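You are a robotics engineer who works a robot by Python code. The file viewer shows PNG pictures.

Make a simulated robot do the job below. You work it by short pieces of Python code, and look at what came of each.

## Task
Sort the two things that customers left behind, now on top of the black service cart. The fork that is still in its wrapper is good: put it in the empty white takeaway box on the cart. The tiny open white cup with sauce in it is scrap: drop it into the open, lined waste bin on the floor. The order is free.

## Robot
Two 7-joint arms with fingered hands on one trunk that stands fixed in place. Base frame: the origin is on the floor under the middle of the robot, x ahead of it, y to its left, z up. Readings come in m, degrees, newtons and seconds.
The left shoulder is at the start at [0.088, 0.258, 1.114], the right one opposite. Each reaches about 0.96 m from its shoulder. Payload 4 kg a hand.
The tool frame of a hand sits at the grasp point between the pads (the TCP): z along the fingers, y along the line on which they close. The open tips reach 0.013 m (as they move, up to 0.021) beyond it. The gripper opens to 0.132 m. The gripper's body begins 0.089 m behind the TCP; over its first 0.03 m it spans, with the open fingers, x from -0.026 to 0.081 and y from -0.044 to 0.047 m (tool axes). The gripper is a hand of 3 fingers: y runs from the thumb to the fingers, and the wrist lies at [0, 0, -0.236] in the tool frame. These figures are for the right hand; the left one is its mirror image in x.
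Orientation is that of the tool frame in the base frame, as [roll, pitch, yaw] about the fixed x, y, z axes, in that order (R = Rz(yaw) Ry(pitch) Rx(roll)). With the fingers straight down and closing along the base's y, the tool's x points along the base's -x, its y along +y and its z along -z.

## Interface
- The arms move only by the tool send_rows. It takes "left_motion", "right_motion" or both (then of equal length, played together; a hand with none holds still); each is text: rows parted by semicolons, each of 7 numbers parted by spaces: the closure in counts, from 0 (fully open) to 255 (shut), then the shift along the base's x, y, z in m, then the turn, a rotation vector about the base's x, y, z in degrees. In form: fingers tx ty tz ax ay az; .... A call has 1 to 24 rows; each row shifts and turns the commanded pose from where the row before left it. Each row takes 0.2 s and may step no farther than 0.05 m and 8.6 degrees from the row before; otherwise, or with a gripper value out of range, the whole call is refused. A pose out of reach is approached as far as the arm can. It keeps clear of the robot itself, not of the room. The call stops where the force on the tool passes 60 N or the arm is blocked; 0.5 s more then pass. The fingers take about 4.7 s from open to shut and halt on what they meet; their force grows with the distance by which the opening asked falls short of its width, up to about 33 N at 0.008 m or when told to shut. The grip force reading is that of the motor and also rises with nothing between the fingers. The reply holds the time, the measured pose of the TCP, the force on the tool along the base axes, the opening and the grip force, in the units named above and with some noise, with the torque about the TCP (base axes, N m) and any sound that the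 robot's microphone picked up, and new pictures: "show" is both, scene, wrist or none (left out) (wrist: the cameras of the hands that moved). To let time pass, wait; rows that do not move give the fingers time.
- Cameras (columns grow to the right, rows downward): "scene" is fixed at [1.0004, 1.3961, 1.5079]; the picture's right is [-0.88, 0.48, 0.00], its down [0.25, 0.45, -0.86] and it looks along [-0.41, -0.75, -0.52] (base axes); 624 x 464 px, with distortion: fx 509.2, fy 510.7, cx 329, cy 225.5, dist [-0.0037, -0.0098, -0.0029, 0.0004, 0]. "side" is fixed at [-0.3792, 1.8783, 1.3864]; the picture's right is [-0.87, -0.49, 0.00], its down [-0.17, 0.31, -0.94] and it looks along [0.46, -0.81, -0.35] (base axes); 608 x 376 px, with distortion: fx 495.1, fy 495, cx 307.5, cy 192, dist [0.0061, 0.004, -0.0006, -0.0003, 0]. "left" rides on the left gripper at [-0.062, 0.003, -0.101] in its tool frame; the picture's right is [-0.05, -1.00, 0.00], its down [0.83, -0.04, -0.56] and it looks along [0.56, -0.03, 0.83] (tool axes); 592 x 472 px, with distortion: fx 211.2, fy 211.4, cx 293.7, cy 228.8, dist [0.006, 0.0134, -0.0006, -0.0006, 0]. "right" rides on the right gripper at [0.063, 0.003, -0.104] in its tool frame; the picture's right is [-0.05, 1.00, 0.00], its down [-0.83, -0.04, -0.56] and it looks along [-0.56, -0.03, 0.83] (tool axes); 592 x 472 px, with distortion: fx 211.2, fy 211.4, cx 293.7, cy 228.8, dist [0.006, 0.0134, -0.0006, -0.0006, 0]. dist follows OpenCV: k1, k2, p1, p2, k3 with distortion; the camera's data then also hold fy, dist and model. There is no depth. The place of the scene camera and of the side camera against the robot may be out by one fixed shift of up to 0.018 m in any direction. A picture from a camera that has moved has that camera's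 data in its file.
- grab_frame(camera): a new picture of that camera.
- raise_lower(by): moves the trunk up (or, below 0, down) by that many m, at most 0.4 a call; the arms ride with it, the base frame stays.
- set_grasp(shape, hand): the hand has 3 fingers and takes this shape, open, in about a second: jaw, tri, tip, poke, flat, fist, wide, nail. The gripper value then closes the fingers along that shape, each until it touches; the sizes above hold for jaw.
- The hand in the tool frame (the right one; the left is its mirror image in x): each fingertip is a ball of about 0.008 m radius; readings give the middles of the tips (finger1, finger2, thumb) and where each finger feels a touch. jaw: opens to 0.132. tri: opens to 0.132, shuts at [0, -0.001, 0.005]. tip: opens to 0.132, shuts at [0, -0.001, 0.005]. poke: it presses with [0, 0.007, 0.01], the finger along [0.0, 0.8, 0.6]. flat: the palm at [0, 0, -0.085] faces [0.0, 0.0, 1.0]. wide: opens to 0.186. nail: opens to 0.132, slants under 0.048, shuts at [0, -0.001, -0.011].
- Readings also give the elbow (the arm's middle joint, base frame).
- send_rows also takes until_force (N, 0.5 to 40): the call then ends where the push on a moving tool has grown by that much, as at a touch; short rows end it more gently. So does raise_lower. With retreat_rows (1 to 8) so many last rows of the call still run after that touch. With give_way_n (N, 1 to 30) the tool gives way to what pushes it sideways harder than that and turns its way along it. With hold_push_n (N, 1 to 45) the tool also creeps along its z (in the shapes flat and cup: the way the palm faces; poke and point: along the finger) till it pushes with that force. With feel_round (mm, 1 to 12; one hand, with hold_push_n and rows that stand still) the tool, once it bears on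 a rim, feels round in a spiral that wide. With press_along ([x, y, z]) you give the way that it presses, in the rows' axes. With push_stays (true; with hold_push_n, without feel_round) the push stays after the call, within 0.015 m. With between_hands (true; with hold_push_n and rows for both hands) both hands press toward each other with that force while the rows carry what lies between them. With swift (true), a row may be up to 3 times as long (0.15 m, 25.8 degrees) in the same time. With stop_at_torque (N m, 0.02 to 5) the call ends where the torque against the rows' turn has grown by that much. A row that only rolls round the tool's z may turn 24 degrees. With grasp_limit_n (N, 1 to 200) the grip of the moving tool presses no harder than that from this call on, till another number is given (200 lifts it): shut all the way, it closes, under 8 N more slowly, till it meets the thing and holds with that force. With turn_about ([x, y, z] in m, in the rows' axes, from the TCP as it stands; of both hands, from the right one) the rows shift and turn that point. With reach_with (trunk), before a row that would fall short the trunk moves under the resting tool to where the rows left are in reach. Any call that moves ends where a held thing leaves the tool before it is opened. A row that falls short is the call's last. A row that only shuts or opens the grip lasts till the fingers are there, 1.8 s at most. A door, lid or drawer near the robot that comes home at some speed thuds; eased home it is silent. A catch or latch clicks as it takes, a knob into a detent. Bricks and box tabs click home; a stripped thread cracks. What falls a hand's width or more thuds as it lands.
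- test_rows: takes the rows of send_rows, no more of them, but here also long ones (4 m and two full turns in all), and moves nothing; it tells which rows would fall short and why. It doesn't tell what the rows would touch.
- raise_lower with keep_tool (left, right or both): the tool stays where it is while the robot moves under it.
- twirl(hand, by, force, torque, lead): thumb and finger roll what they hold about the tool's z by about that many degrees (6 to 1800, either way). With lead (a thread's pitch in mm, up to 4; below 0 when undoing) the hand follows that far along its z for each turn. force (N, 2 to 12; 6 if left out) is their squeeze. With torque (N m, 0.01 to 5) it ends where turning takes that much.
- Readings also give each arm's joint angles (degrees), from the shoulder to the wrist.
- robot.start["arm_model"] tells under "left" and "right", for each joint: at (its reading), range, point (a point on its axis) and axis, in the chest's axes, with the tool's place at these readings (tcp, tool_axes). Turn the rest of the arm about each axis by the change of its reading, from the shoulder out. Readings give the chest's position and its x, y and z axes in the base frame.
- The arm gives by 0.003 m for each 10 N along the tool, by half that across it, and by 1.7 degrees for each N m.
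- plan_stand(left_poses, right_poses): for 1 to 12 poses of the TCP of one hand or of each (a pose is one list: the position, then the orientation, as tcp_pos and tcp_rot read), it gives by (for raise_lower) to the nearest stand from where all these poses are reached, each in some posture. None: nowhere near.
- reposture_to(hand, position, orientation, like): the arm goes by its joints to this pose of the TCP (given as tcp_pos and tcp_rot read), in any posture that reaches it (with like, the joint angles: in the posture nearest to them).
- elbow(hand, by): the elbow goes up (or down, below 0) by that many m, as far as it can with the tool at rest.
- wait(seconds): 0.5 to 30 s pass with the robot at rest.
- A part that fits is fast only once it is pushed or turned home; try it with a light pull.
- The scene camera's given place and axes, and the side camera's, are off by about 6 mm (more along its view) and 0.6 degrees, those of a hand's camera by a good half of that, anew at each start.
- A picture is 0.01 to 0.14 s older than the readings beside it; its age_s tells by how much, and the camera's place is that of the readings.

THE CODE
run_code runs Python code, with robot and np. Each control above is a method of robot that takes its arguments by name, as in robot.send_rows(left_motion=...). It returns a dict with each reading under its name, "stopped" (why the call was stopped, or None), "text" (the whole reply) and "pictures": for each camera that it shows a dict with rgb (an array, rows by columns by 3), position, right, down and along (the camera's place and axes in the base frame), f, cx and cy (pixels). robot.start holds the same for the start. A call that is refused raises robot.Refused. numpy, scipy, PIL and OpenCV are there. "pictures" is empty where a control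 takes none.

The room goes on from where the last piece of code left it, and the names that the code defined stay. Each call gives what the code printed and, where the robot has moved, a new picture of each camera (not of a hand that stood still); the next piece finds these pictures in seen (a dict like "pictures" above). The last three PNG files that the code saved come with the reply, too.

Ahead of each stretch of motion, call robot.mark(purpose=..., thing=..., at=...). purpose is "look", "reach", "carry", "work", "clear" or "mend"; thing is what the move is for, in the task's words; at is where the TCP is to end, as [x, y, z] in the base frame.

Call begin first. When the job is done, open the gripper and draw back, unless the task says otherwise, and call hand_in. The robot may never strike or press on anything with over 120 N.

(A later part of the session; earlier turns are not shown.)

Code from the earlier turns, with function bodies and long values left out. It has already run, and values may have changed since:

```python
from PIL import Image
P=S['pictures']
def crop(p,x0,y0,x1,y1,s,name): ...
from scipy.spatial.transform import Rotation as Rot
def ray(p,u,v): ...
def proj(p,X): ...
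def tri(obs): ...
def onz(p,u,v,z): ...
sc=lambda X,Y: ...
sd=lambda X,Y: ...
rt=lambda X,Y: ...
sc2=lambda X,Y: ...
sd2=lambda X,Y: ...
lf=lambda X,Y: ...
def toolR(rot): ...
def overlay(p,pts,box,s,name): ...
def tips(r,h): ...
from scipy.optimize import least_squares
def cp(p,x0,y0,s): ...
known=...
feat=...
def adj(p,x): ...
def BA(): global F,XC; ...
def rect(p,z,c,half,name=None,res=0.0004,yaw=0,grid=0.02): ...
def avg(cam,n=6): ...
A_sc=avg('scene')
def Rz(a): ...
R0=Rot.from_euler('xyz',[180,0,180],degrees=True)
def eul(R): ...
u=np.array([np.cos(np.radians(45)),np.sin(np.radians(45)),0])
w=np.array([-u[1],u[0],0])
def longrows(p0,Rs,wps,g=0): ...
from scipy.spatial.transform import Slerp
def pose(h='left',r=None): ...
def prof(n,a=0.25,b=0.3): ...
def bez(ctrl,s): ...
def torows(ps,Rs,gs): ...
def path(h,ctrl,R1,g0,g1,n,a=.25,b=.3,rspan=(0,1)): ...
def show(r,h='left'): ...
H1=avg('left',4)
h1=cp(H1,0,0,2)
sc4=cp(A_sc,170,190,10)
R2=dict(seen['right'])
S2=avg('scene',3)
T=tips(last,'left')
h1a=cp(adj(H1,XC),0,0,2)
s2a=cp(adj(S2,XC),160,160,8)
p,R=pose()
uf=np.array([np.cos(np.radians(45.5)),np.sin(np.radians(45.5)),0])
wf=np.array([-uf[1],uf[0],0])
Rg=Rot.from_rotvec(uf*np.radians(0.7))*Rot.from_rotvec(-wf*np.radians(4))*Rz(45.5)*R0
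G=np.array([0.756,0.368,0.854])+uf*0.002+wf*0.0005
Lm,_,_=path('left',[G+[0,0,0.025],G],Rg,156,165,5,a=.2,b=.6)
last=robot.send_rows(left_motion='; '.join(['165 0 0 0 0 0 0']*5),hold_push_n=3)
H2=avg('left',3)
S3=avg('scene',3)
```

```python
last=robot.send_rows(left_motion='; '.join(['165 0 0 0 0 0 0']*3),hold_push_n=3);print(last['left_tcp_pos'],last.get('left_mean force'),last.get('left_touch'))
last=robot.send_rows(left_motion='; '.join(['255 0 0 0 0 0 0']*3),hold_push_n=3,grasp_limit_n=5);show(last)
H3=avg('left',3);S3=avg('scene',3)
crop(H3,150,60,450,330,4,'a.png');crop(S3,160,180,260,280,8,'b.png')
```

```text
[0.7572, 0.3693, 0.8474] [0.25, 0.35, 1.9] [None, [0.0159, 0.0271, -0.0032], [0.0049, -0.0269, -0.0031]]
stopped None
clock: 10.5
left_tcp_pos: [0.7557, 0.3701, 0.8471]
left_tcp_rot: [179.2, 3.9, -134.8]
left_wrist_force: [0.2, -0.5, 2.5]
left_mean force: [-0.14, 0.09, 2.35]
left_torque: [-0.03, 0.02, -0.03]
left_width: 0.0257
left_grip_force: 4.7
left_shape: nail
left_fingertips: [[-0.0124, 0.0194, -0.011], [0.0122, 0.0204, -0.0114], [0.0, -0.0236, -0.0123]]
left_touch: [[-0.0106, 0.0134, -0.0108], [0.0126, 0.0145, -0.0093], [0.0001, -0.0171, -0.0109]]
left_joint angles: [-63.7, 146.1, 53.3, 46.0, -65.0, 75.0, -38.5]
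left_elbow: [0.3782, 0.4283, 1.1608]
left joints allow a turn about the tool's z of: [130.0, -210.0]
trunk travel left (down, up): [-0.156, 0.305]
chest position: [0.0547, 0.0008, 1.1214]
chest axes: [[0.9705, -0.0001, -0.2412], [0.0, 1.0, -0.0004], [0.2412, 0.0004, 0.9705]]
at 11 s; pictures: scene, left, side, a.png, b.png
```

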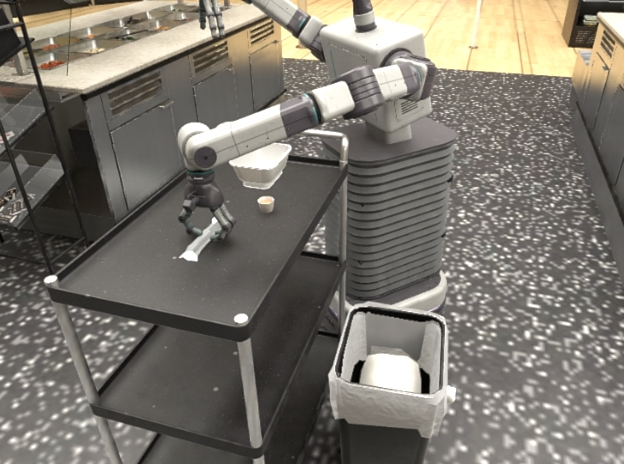

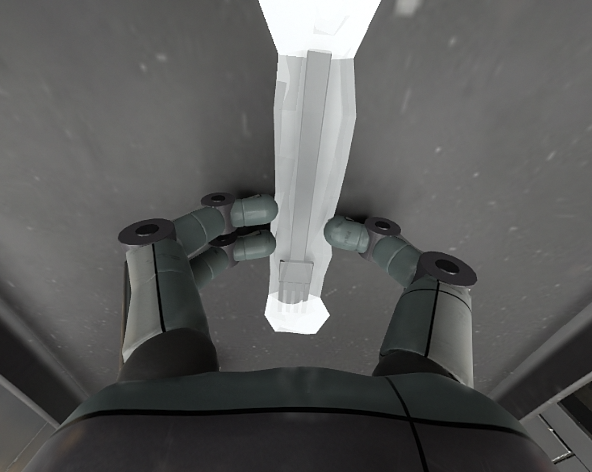

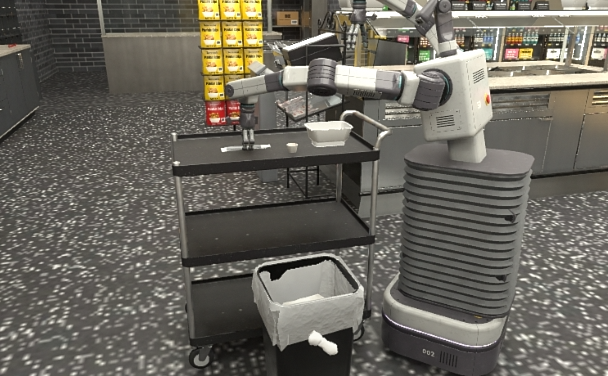

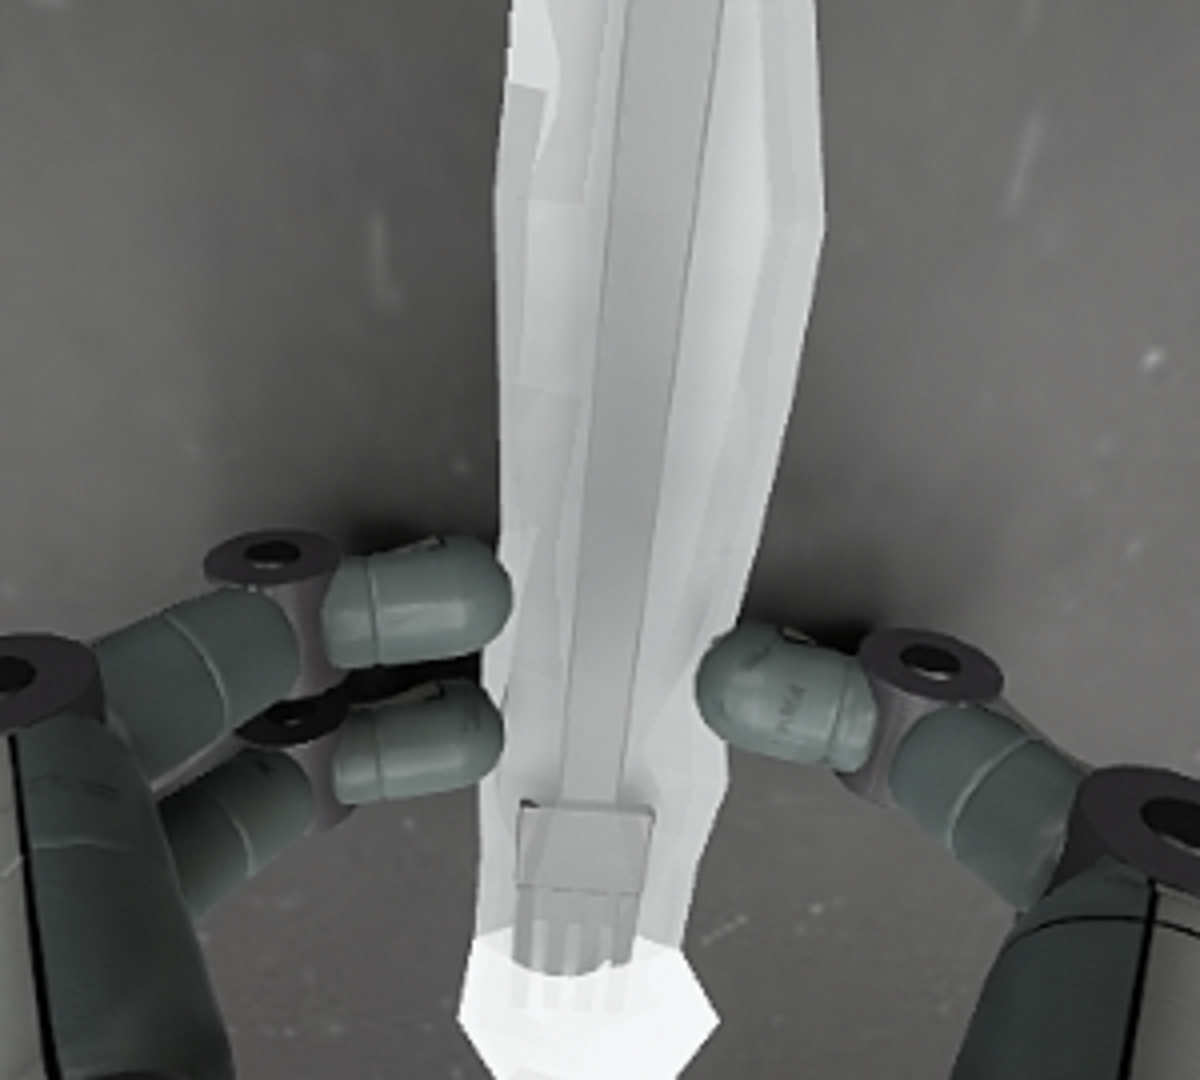

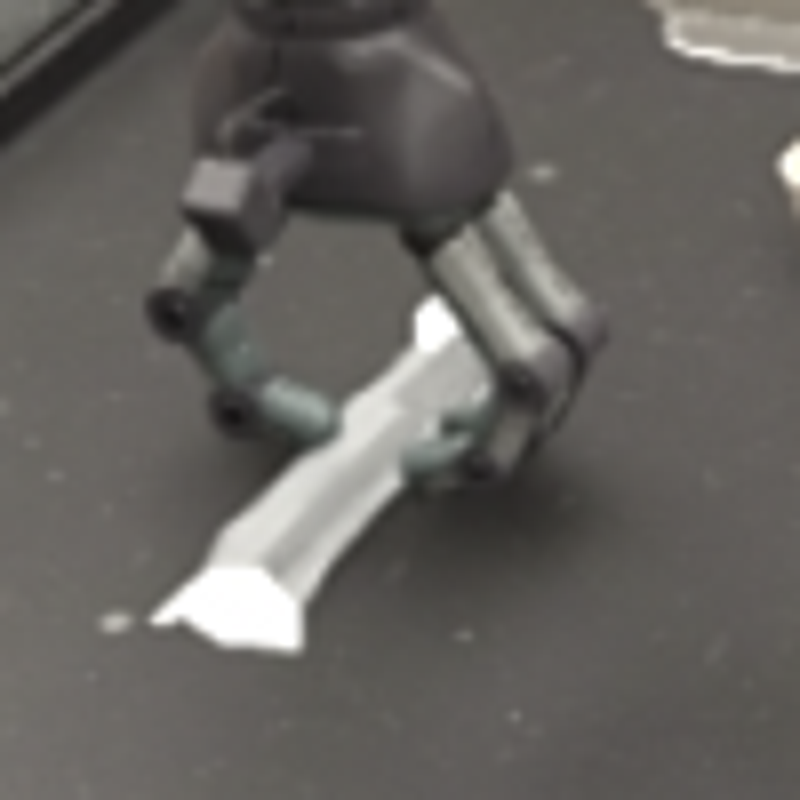

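```python
grip=last
p,R=pose()
s3=cp(S3,160,180,8)
# add the touched height of the top as a constraint
zc={'speck':0.849,'speck2':0.849,'speck3':0.849}
h3=cp(H3,150,60,4)
feat['speck2'][0].append((H3,406,4))
feat['sp4']=([h1(778,129),h3(1151,358)],.5)
feat['sp5']=([h1(824,295),h3(1135,546)],.5)
def BA():
    global XC,F
    ks=list(feat)
    x0=np.r_[np.zeros(27),np.concatenate([tri(feat[k][0])[0] for k in ks])]
    sig=np.r_[[.01]*3,([.004,.004,.008]+[.007]*3)*2,([.002]*3+[.004]*3)*2]
    def res(x):
        r=[x[:27]/sig]
        for (p,u,v),X in known: r.append((proj(adj(p,x),X)[0]-[u,v])/.7)
        for j,k in enumerate(ks):
            for p,u,v in feat[k][0]: r.append((proj(adj(p,x),x[27+3*j:30+3*j])[0]-[u,v])/(feat[k][1]*(3 if p is H3 else 1.5 if p is H1 else 1)))
            if k in zc: r.append([(x[29+3*j]-zc[k])/.0007])
        return np.concatenate(r)
    s=least_squares(res,x0,x_scale=.01,loss='soft_l1')
    XC=s.x[:27];F={k:s.x[27+3*j:30+3*j] for j,k in enumerate(ks)}
    print('cost',s.cost,len(s.fun));print(XC.round(4))
    for k in F: print(k,F[k].round(4))
del feat['sp4'],feat['sp5']
BA()
C={k:adj(P[k],XC) for k in P}
R3=avg('right',5)
def stretch(im,lo=190): return np.clip((im.astype(float)-lo)*255/(255-lo),0,255).astype(np.uint8)
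def st(p): q=dict(p);q['rgb']=stretch(np.asarray(p['rgb']),170);return q
for z,nm in ((0.923,'a.png'),(0.868,'b.png'),(0.853,'c.png')):
    Image.fromarray(np.hstack([rect(adj(st(q),XC),z,(0.518,0.132),0.11,yaw=45,grid=.01) for q in (P['right'],R3)])).save(nm)
Ha=adj(H3,XC)
FK=np.array([onz(Ha,274,331,.856),onz(Ha,315,334,.855),onz(Ha,265,314,.854),onz(Ha,329,315,.854),onz(adj(S3,XC),*s3(303,650)[1:],.851),onz(adj(S3,XC),*s3(150,622)[1:],.851)])
FKt=R.inv().apply(FK-p);print(FK,FKt.round(4))
```

```text
cost 15.988021031446811 164
[-0.0034  0.0032 -0.0072  0.0016  0.0014  0.0009 -0.0013  0.004   0.0046
 -0.0002 -0.0006  0.0029 -0.0029 -0.0001 -0.0014 -0.0008  0.0008 -0.0106
 -0.0032 -0.0001 -0.0008 -0.0017  0.0015  0.0004 -0.0035 -0.0011 -0.0004]
cup [0.5821 0.3088 0.8761]
speck [0.6554 0.2174 0.8488]
my [0.3637 0.4082 0.4969]
mx [0.1716 0.5675 0.4976]
py [0.3553 0.778  0.498 ]
px [0.5391 0.6142 0.4937]
cupb [0.5814 0.3085 0.8486]
f1 [0.6914 0.2986 0.8563]
f2 [0.8205 0.4398 0.8518]
b1 [0.6182 0.1465 0.9234]
b2 [0.5301 0.2322 0.9211]
b3 [0.5008 0.0342 0.9233]
b4 [0.4175 0.1172 0.9238]
post [0.7974 0.7098 0.8793]
speck2 [0.8483 0.412  0.849 ]
speck3 [0.7645 0.4646 0.8489]
c1 [0.805  0.4573 0.8518]
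c2 [0.8385 0.4229 0.8511]
c3 [0.6796 0.3108 0.8571]
c4 [0.7028 0.2864 0.8556]
c5 [0.7227 0.2954 0.8536]
[[0.6807 0.3097 0.856 ]
 [0.7021 0.2839 0.855 ]
 [0.6878 0.3272 0.854 ]
 [0.7241 0.294  0.854 ]
 [0.8068 0.4533 0.851 ]
 [0.8403 0.4194 0.851 ]] [[ 0.0949  0.0109 -0.0152]
 [ 0.0982 -0.0225 -0.0149]
 [ 0.0776  0.0181 -0.012 ]
 [ 0.0756 -0.031  -0.0125]
 [-0.0951  0.0223  0.0029]
 [-0.0946 -0.0253  0.0022]]
at 11 s; pictures: a.png, b.png, c.png
```

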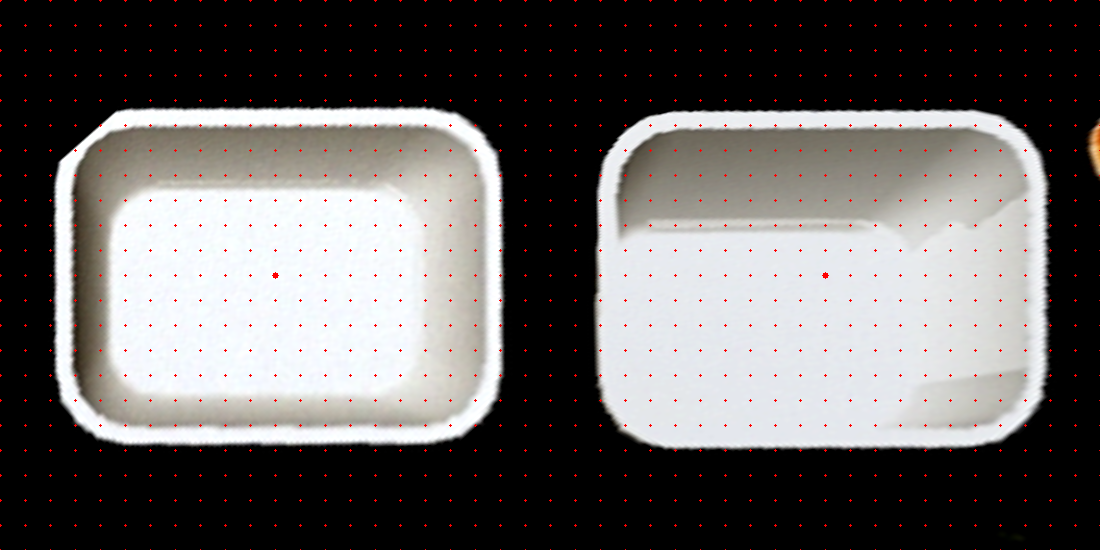

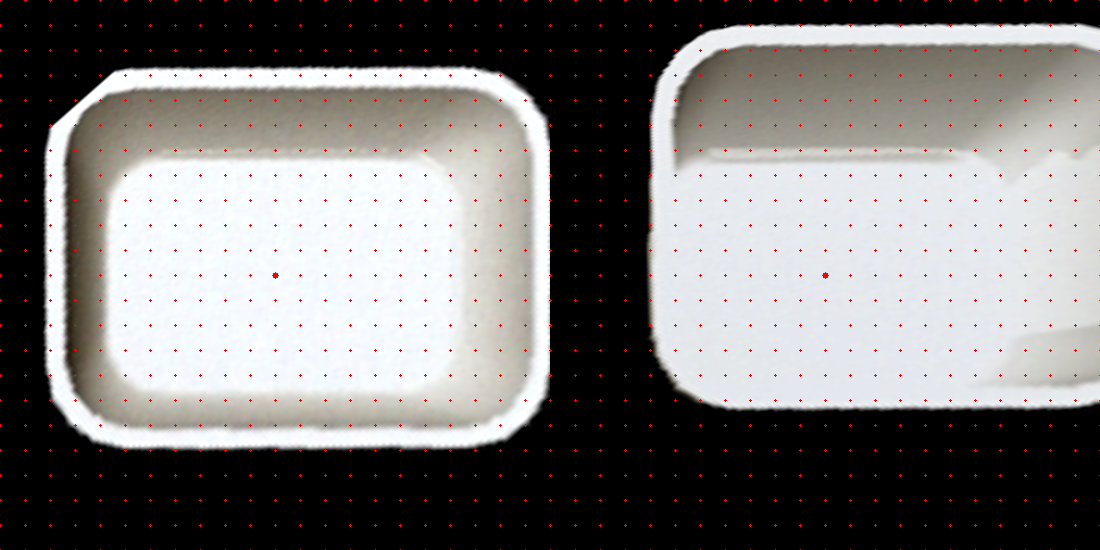

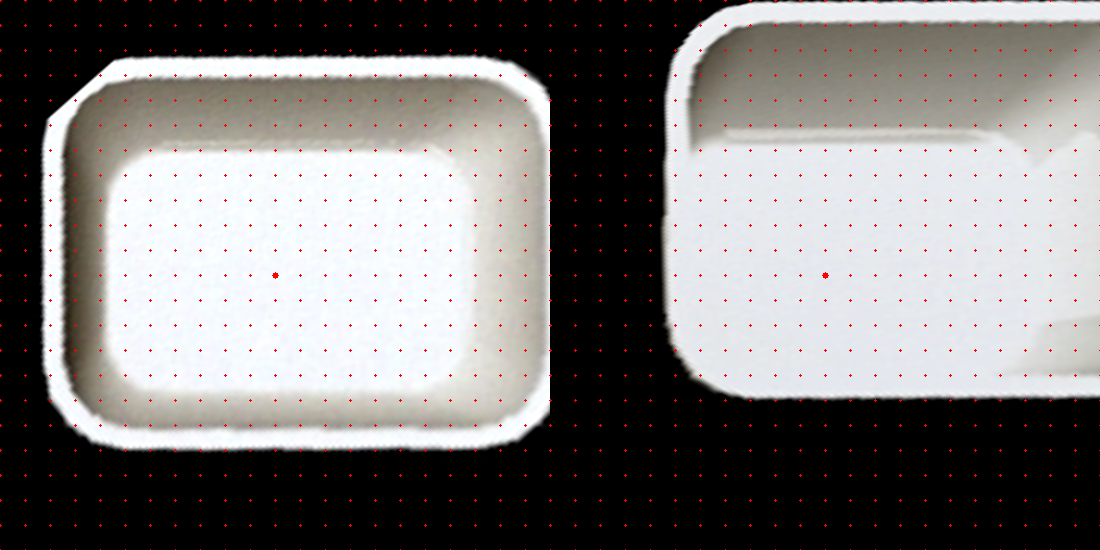

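```python
BC=np.array([0.5187,0.1327,0])
tip_t=np.array([0.097,-0.005,-0.012])
ang=34
Rp=Rot.from_rotvec(-w*np.radians(ang+4))*Rz(45)*R0
tipgoal=BC+u*(-0.062)+w*(-0.005)+[0,0,0.872]
Pp=tipgoal-Rp.apply(tip_t);print(Pp,(Pp-BC)@u,(Pp-BC)@w)
pre=Pp+u*0.012+[0,0,0.022]
p,R=pose()
lift=[p+[0,0,0.008*i] for i in range(3)]
n=13
t=(np.arange(400)+.5)/400;v=np.minimum(1,np.minimum(.25+t/.3,(1-t)/.35+.1));s=np.interp(np.linspace(0,1,n+1),np.linspace(0,1,401),np.r_[0,np.cumsum(v)]/v.sum())
p1=p+[0,0,0.024]
arc=bez([p1,p1+[0,0,0.12],pre+u*0.12+[0,0,0.085],pre],s)
ps=np.r_[lift,arc]
Rs=Slerp([0,1],Rot.concatenate([R,Rp]))(np.clip((np.r_[0,0,0,s]-.08)/.92,0,1))
for q,Q in zip(ps,Rs):
    e=q+Q.apply(tip_t);print('tcp u %.3f z %.3f  tip u %.3f z %.3f'%((q-BC)@u,q[2],(e-BC)@u,e[2]))
Lm=torows(ps,Rs,[255]*len(ps))
print(robot.test_rows(left_motion=Lm+'; 255 %.4f %.4f %.4f 0 0 0'%tuple(Pp-pre))['text'])
```

```text
[0.53413259 0.14813259 0.92226303] 0.021824980803759938 2.1975083885544573e-17
tcp u 0.335 z 0.847  tip u 0.238 z 0.852
tcp u 0.335 z 0.855  tip u 0.238 z 0.860
tcp u 0.335 z 0.863  tip u 0.238 z 0.868
tcp u 0.335 z 0.871  tip u 0.238 z 0.876
tcp u 0.335 z 0.885  tip u 0.237 z 0.890
tcp u 0.329 z 0.908  tip u 0.231 z 0.912
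tcp u 0.313 z 0.937  tip u 0.215 z 0.935
tcp u 0.285 z 0.961  tip u 0.188 z 0.954
tcp u 0.252 z 0.978  tip u 0.155 z 0.964
tcp u 0.216 z 0.987  tip u 0.120 z 0.967
tcp u 0.179 z 0.990  tip u 0.085 z 0.964
tcp u 0.142 z 0.987  tip u 0.050 z 0.955
tcp u 0.106 z 0.979  tip u 0.016 z 0.941
tcp u 0.075 z 0.968  tip u -0.012 z 0.925
tcp u 0.054 z 0.957  tip u -0.032 z 0.910
tcp u 0.040 z 0.949  tip u -0.044 z 0.900
tcp u 0.034 z 0.944  tip u -0.050 z 0.894
left hand would fall short: row 17 (row 17: joint 1, 2 at its end (1 is at the shoulder); short by 0.01 m and 0.0 degrees; another posture of the arm reaches the last pose; with reach_with the robot looks for a place from which the rows are in reach)
left fingertips at the last pose, as now bent (base frame): [[0.524, 0.163, 0.937], [0.51, 0.15, 0.922], [0.547, 0.126, 0.931]]
at 11 s; pictures: scene, side
```

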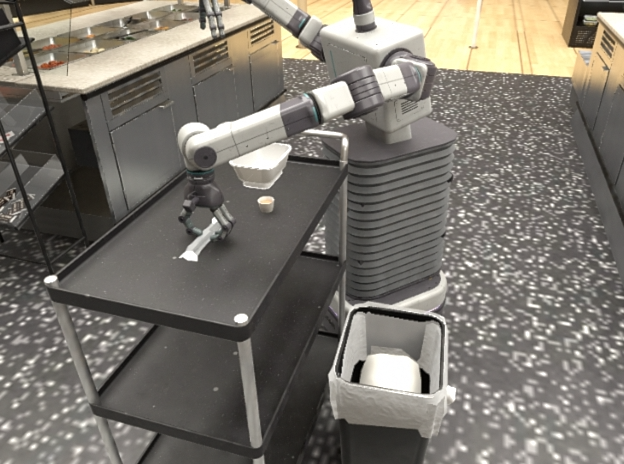

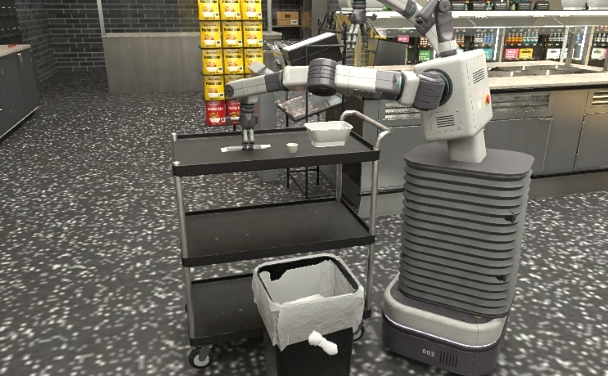

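```python
def plan(ang,yaw,roll,verbose=False):
    uu=Rz(yaw).apply([1,0,0]);ww=Rz(yaw).apply([0,1,0])
    Rp=Rot.from_rotvec(-ww*np.radians(ang))*Rot.from_rotvec(uu*np.radians(roll))*Rot.from_rotvec(-ww*np.radians(4))*Rz(yaw)*R0
    e=Rp.apply(tip_t)
    Pp=BC+u*(-0.062-e@u)+w*0.001+[0,0,0.872-e[2]]
    pre=Pp+u*0.012+[0,0,0.022]
    arc=bez([p1,p1+[0,0,0.12],pre+u*0.12+[0,0,0.085],pre],s)
    ps=np.r_[lift,arc]
    Rs=Slerp([0,1],Rot.concatenate([R,Rp]))(np.clip((np.r_[0,0,0,s]-.08)/.92,0,1))
    Lm=torows(ps,Rs,[255]*len(ps))
    print(ang,yaw,roll,Pp.round(4),'tip w %.3f'%((Pp+e-BC)@w),robot.test_rows(left_motion=Lm+'; 255 %.4f %.4f %.4f 0 0 0'%tuple(Pp-pre)+'; 255 0 -0.005 0 0 0 0'*5)['text'].split('\n')[0][:140])
    return Lm,Pp,Rp,pre
for a in [(34,45,0),(32,45,0),(34,38,0),(32,38,0),(32,35,0),(32,38,-3),(33,36,-3)]: plan(*a)
```

```text
34 45 0 [0.5334 0.1488 0.9223] tip w -0.004 left hand would fall short: row 17, 18, 19, 20, 21, 22 (row 17: joint 1, 2 at its end (1 is at the shoulder); short by 0.009 m and 0.0 degre
32 45 0 [0.5346 0.15   0.9193] tip w -0.004 left hand would fall short: row 18, 19, 20, 21, 22 (row 18: joint 1, 2 at its end (1 is at the shoulder); short by 0.005 m and 0.0 degrees; 
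34 38 0 [0.5334 0.1488 0.9223] tip w 0.006 left hand would fall short: row 20, 21, 22 (row 20: joint 1, 2 at its end (1 is at the shoulder); short by 0.005 m and 0.0 degrees; the last
32 38 0 [0.5346 0.15   0.9193] tip w 0.006 left hand would fall short: row 21, 22 (row 21: joint 1, 2 at its end (1 is at the shoulder); short by 0.005 m and 0.0 degrees; another post
32 35 0 [0.5343 0.1497 0.9193] tip w 0.011 left hand would fall short: row 22 (row 22: joint 1, 2 at its end (1 is at the shoulder); short by 0.004 m and 0.0 degrees; another posture 
32 38 -3 [0.5347 0.1501 0.9191] tip w 0.007 every row is in reach
33 36 -3 [0.5339 0.1493 0.9206] tip w 0.010 every row is in reach
at 11 s; pictures: scene, side
```

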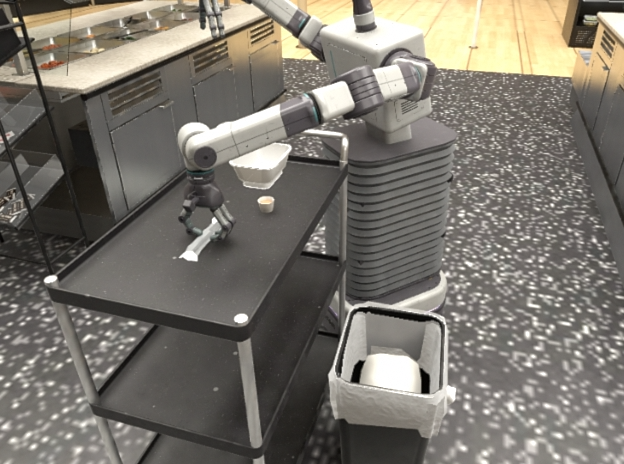

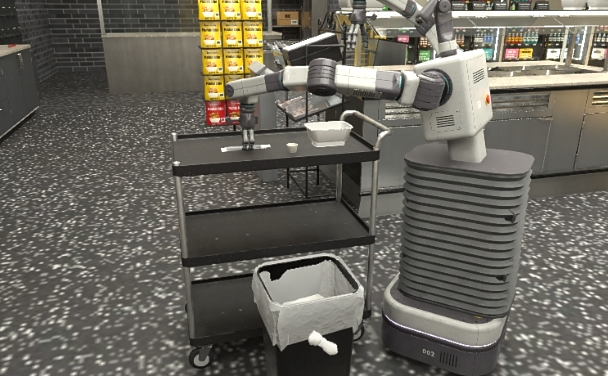

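```python
Lm,Pp,Rp,pre=plan(33,38,-2)
robot.mark(purpose='carry',thing='the fork in its wrapper, to the white takeaway box',at=Pp.round(4).tolist())
last=robot.send_rows(left_motion=Lm);show(last)
H4=avg('left',3);S4=avg('scene',3);R4=avg('right',3);D4=avg('side',3)
crop(H4,100,0,500,380,2.5,'a.png');crop(S4,200,90,330,220,7,'b.png');crop(R4,400,0,592,190,5,'c.png')
```

```text
33 38 -2 [0.5341 0.1495 0.9206] tip w 0.007 left hand would fall short: row 22 (row 22: joint 1, 2 at its end (1 is at the shoulder); short by 0.006 m and 0.0 degrees; the last pose is
stopped stopped in row 9 (left hand): the held thing left the tool; the commanded pose is now the measured one
clock: 12.8
left_tcp_pos: [0.6916, 0.3041, 0.9768]
left_tcp_rot: [-179.1, 15.8, -137.6]
left_wrist_force: [1.0, -0.2, 0.4]
left_torque: [0.01, 0.0, 0.01]
left_width: 0.0094
left_grip_force: 0.1
left_shape: nail
left_fingertips: [[-0.0116, 0.0104, -0.011], [0.0115, 0.0114, -0.0108], [0.001, -0.0139, -0.0128]]
left_joint angles: [-42.1, 138.3, 53.8, 78.7, -78.3, 78.1, -17.6]
left_elbow: [0.3243, 0.4632, 1.2503]
left joints allow a turn about the tool's z of: [150.0, -190.0]
trunk travel left (down, up): [-0.156, 0.306]
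chest position: [0.0552, 0.0009, 1.1211]
chest axes: [[0.9703, -0.0001, -0.2419], [-0.0001, 1.0, -0.0005], [0.2419, 0.0005, 0.9703]]
stopped in row 9 (left hand): the held thing left the tool; the commanded pose is now the measured one
at 13 s; pictures: scene, left, side, a.png, b.png, c.png
```

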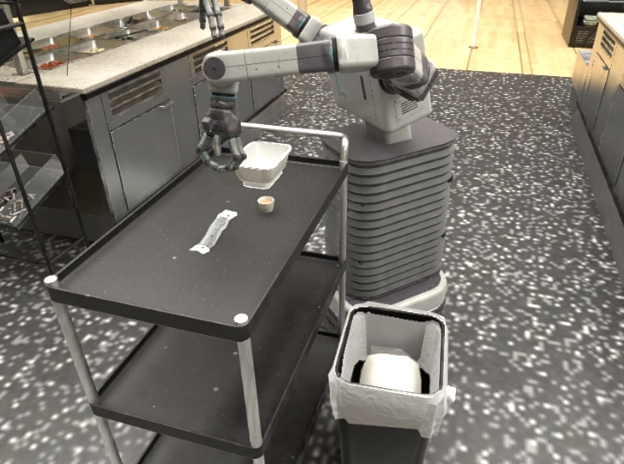

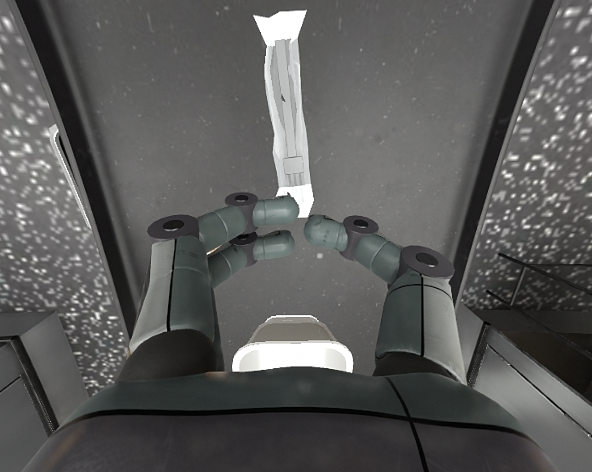

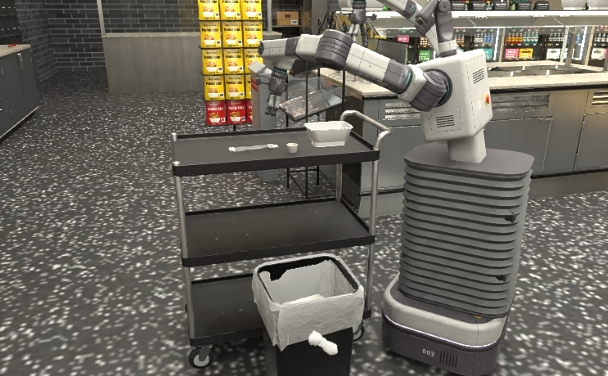

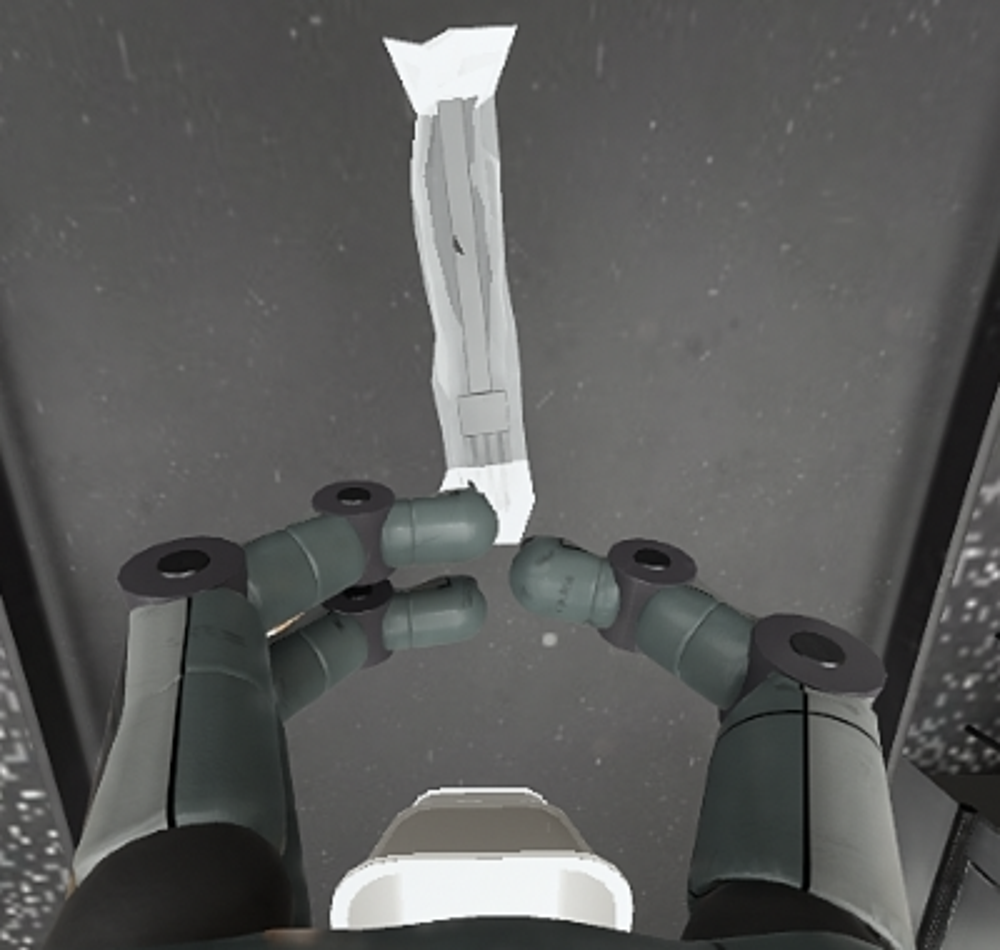

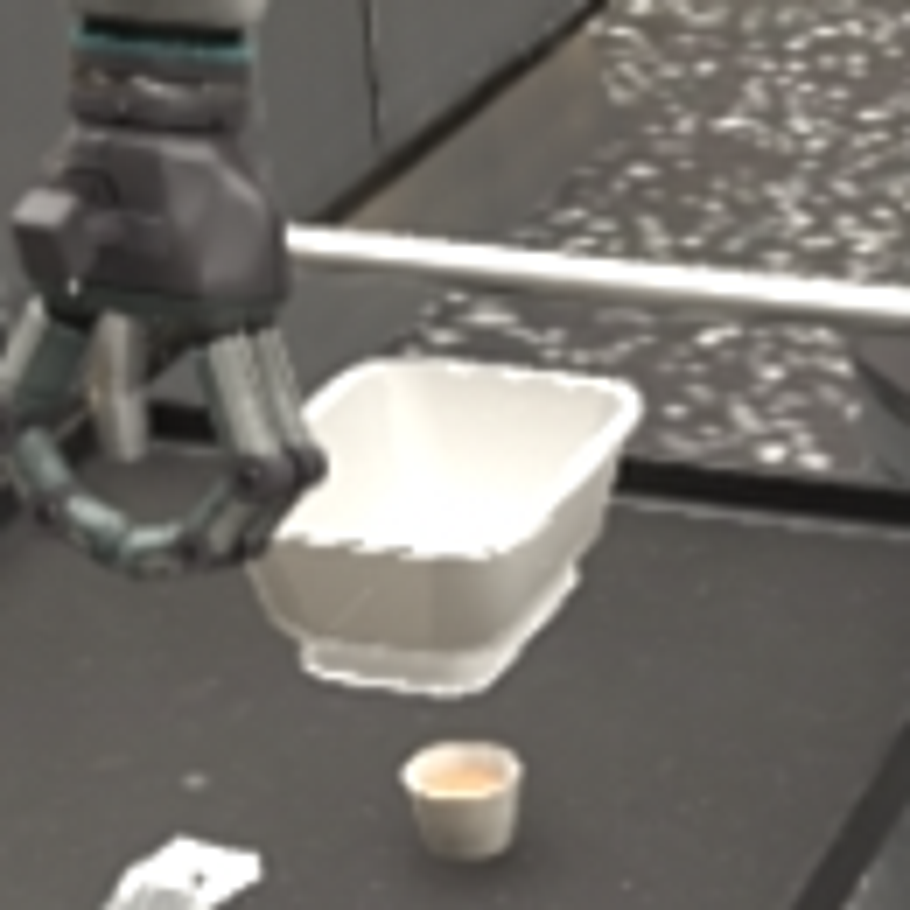

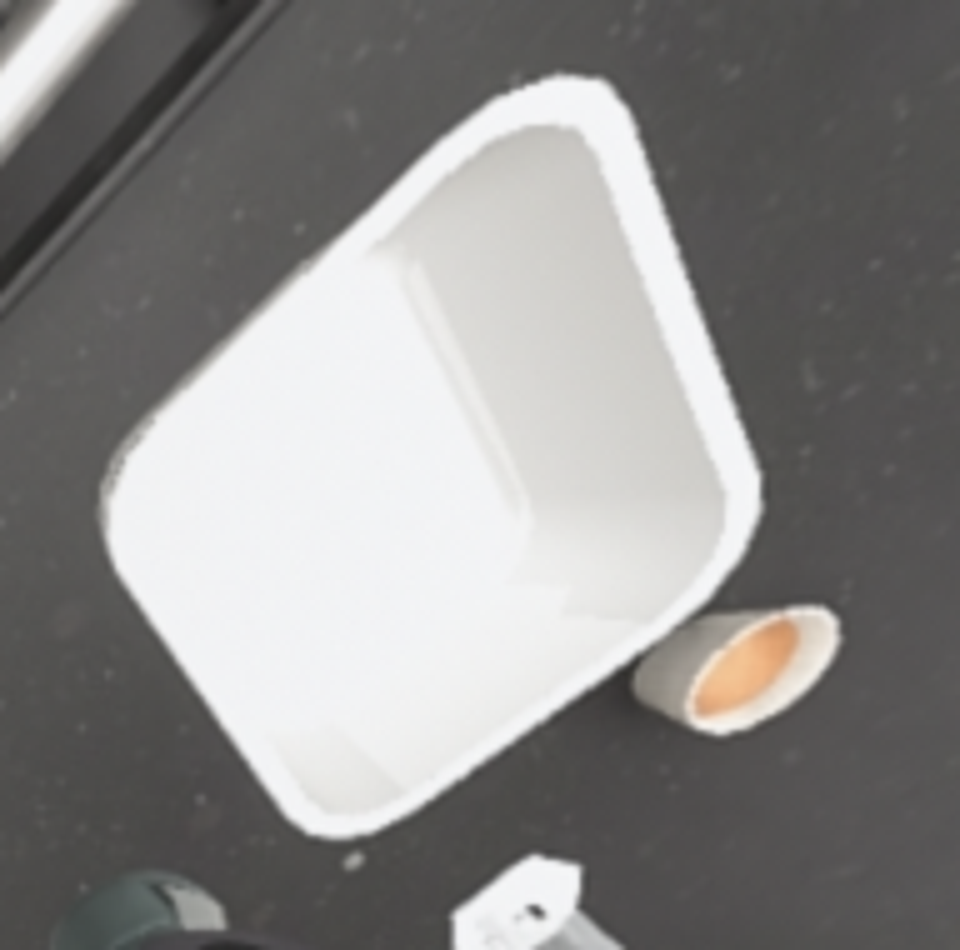

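```python
H4=avg('left',6);S4=avg('scene',6);R4=avg('right',6);D4=avg('side',6)
crop(S4,180,200,250,265,15,'a.png');crop(H4,225,0,345,230,5,'b.png')
a=Image.fromarray(R4['rgb']).crop((470,160,560,240)).resize((900,800),Image.BICUBIC)
b=Image.fromarray(D4['rgb']).crop((220,135,290,160)).resize((900,321),Image.BICUBIC)
Image.fromarray(np.vstack([a,b])).save('c.png')
```

```text
at 13 s; pictures: a.png, b.png, c.png
```

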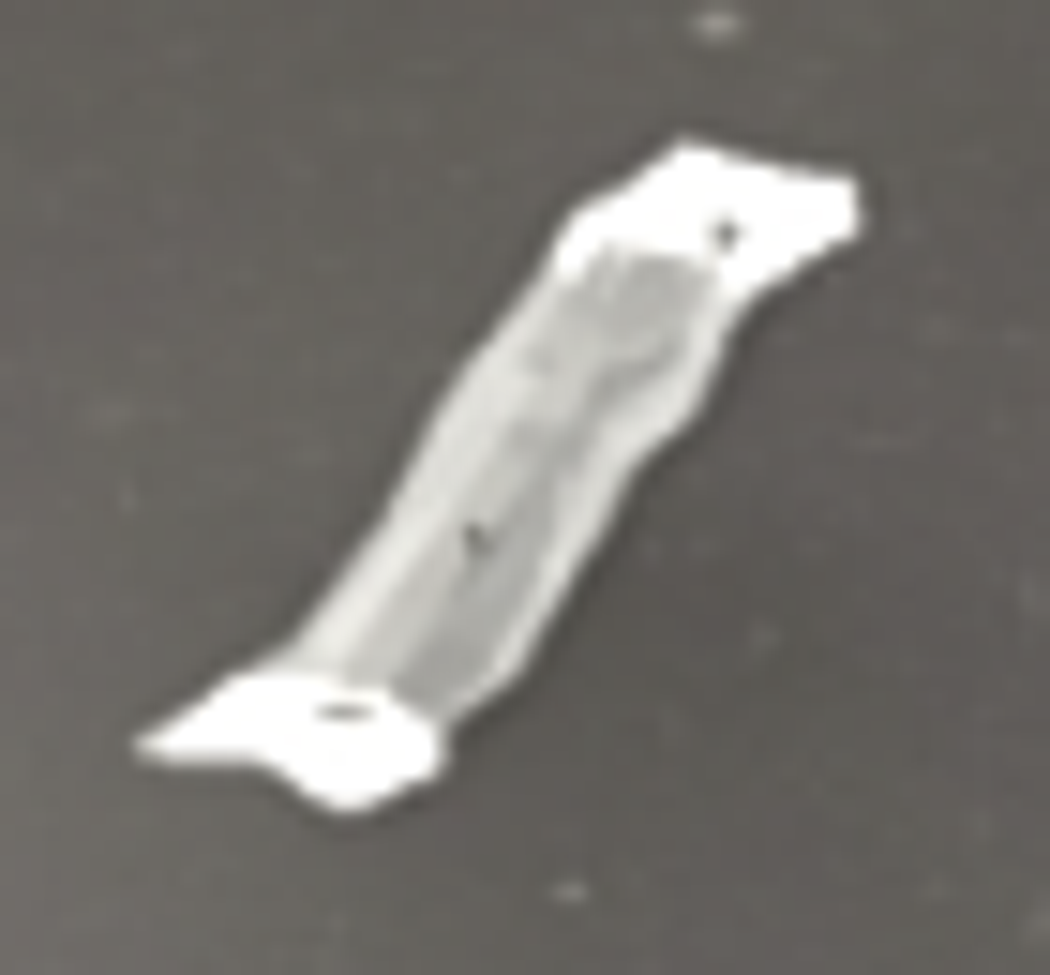

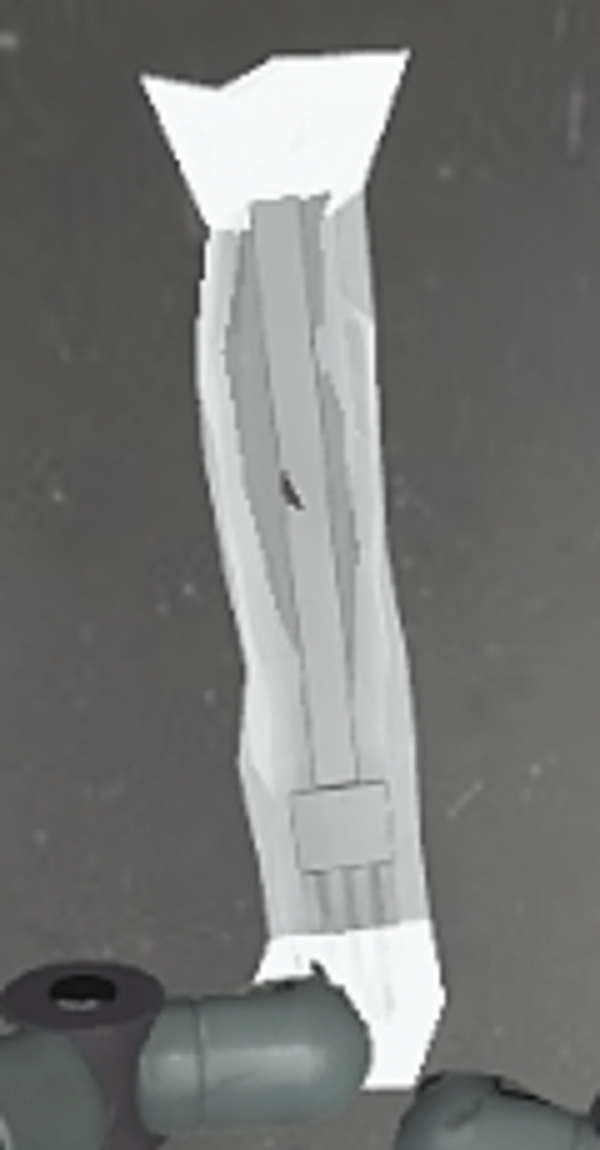

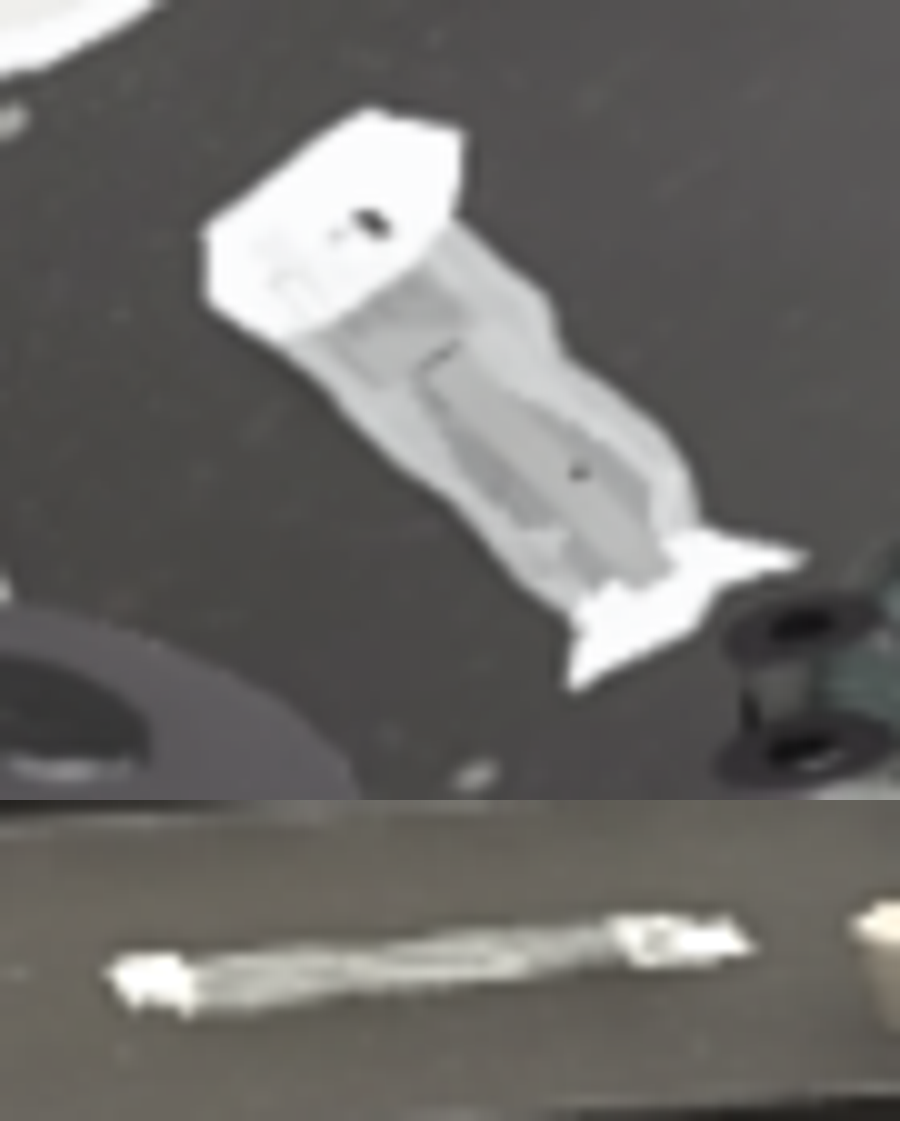

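```python
def st2(p,lo=120,hi=255):
    q=dict(p);q['rgb']=np.clip((np.asarray(p['rgb']).astype(float)-lo)*255/(hi-lo),0,255).astype(np.uint8);return q
crop(st2(H1),245,15,365,275,4.5,'a.png');crop(st2(H2),230,0,380,340,3.5,'b.png');crop(st2(A_sc,60),172,205,242,270,15,'c.png')
```

```text
at 13 s; pictures: a.png, b.png, c.png
```

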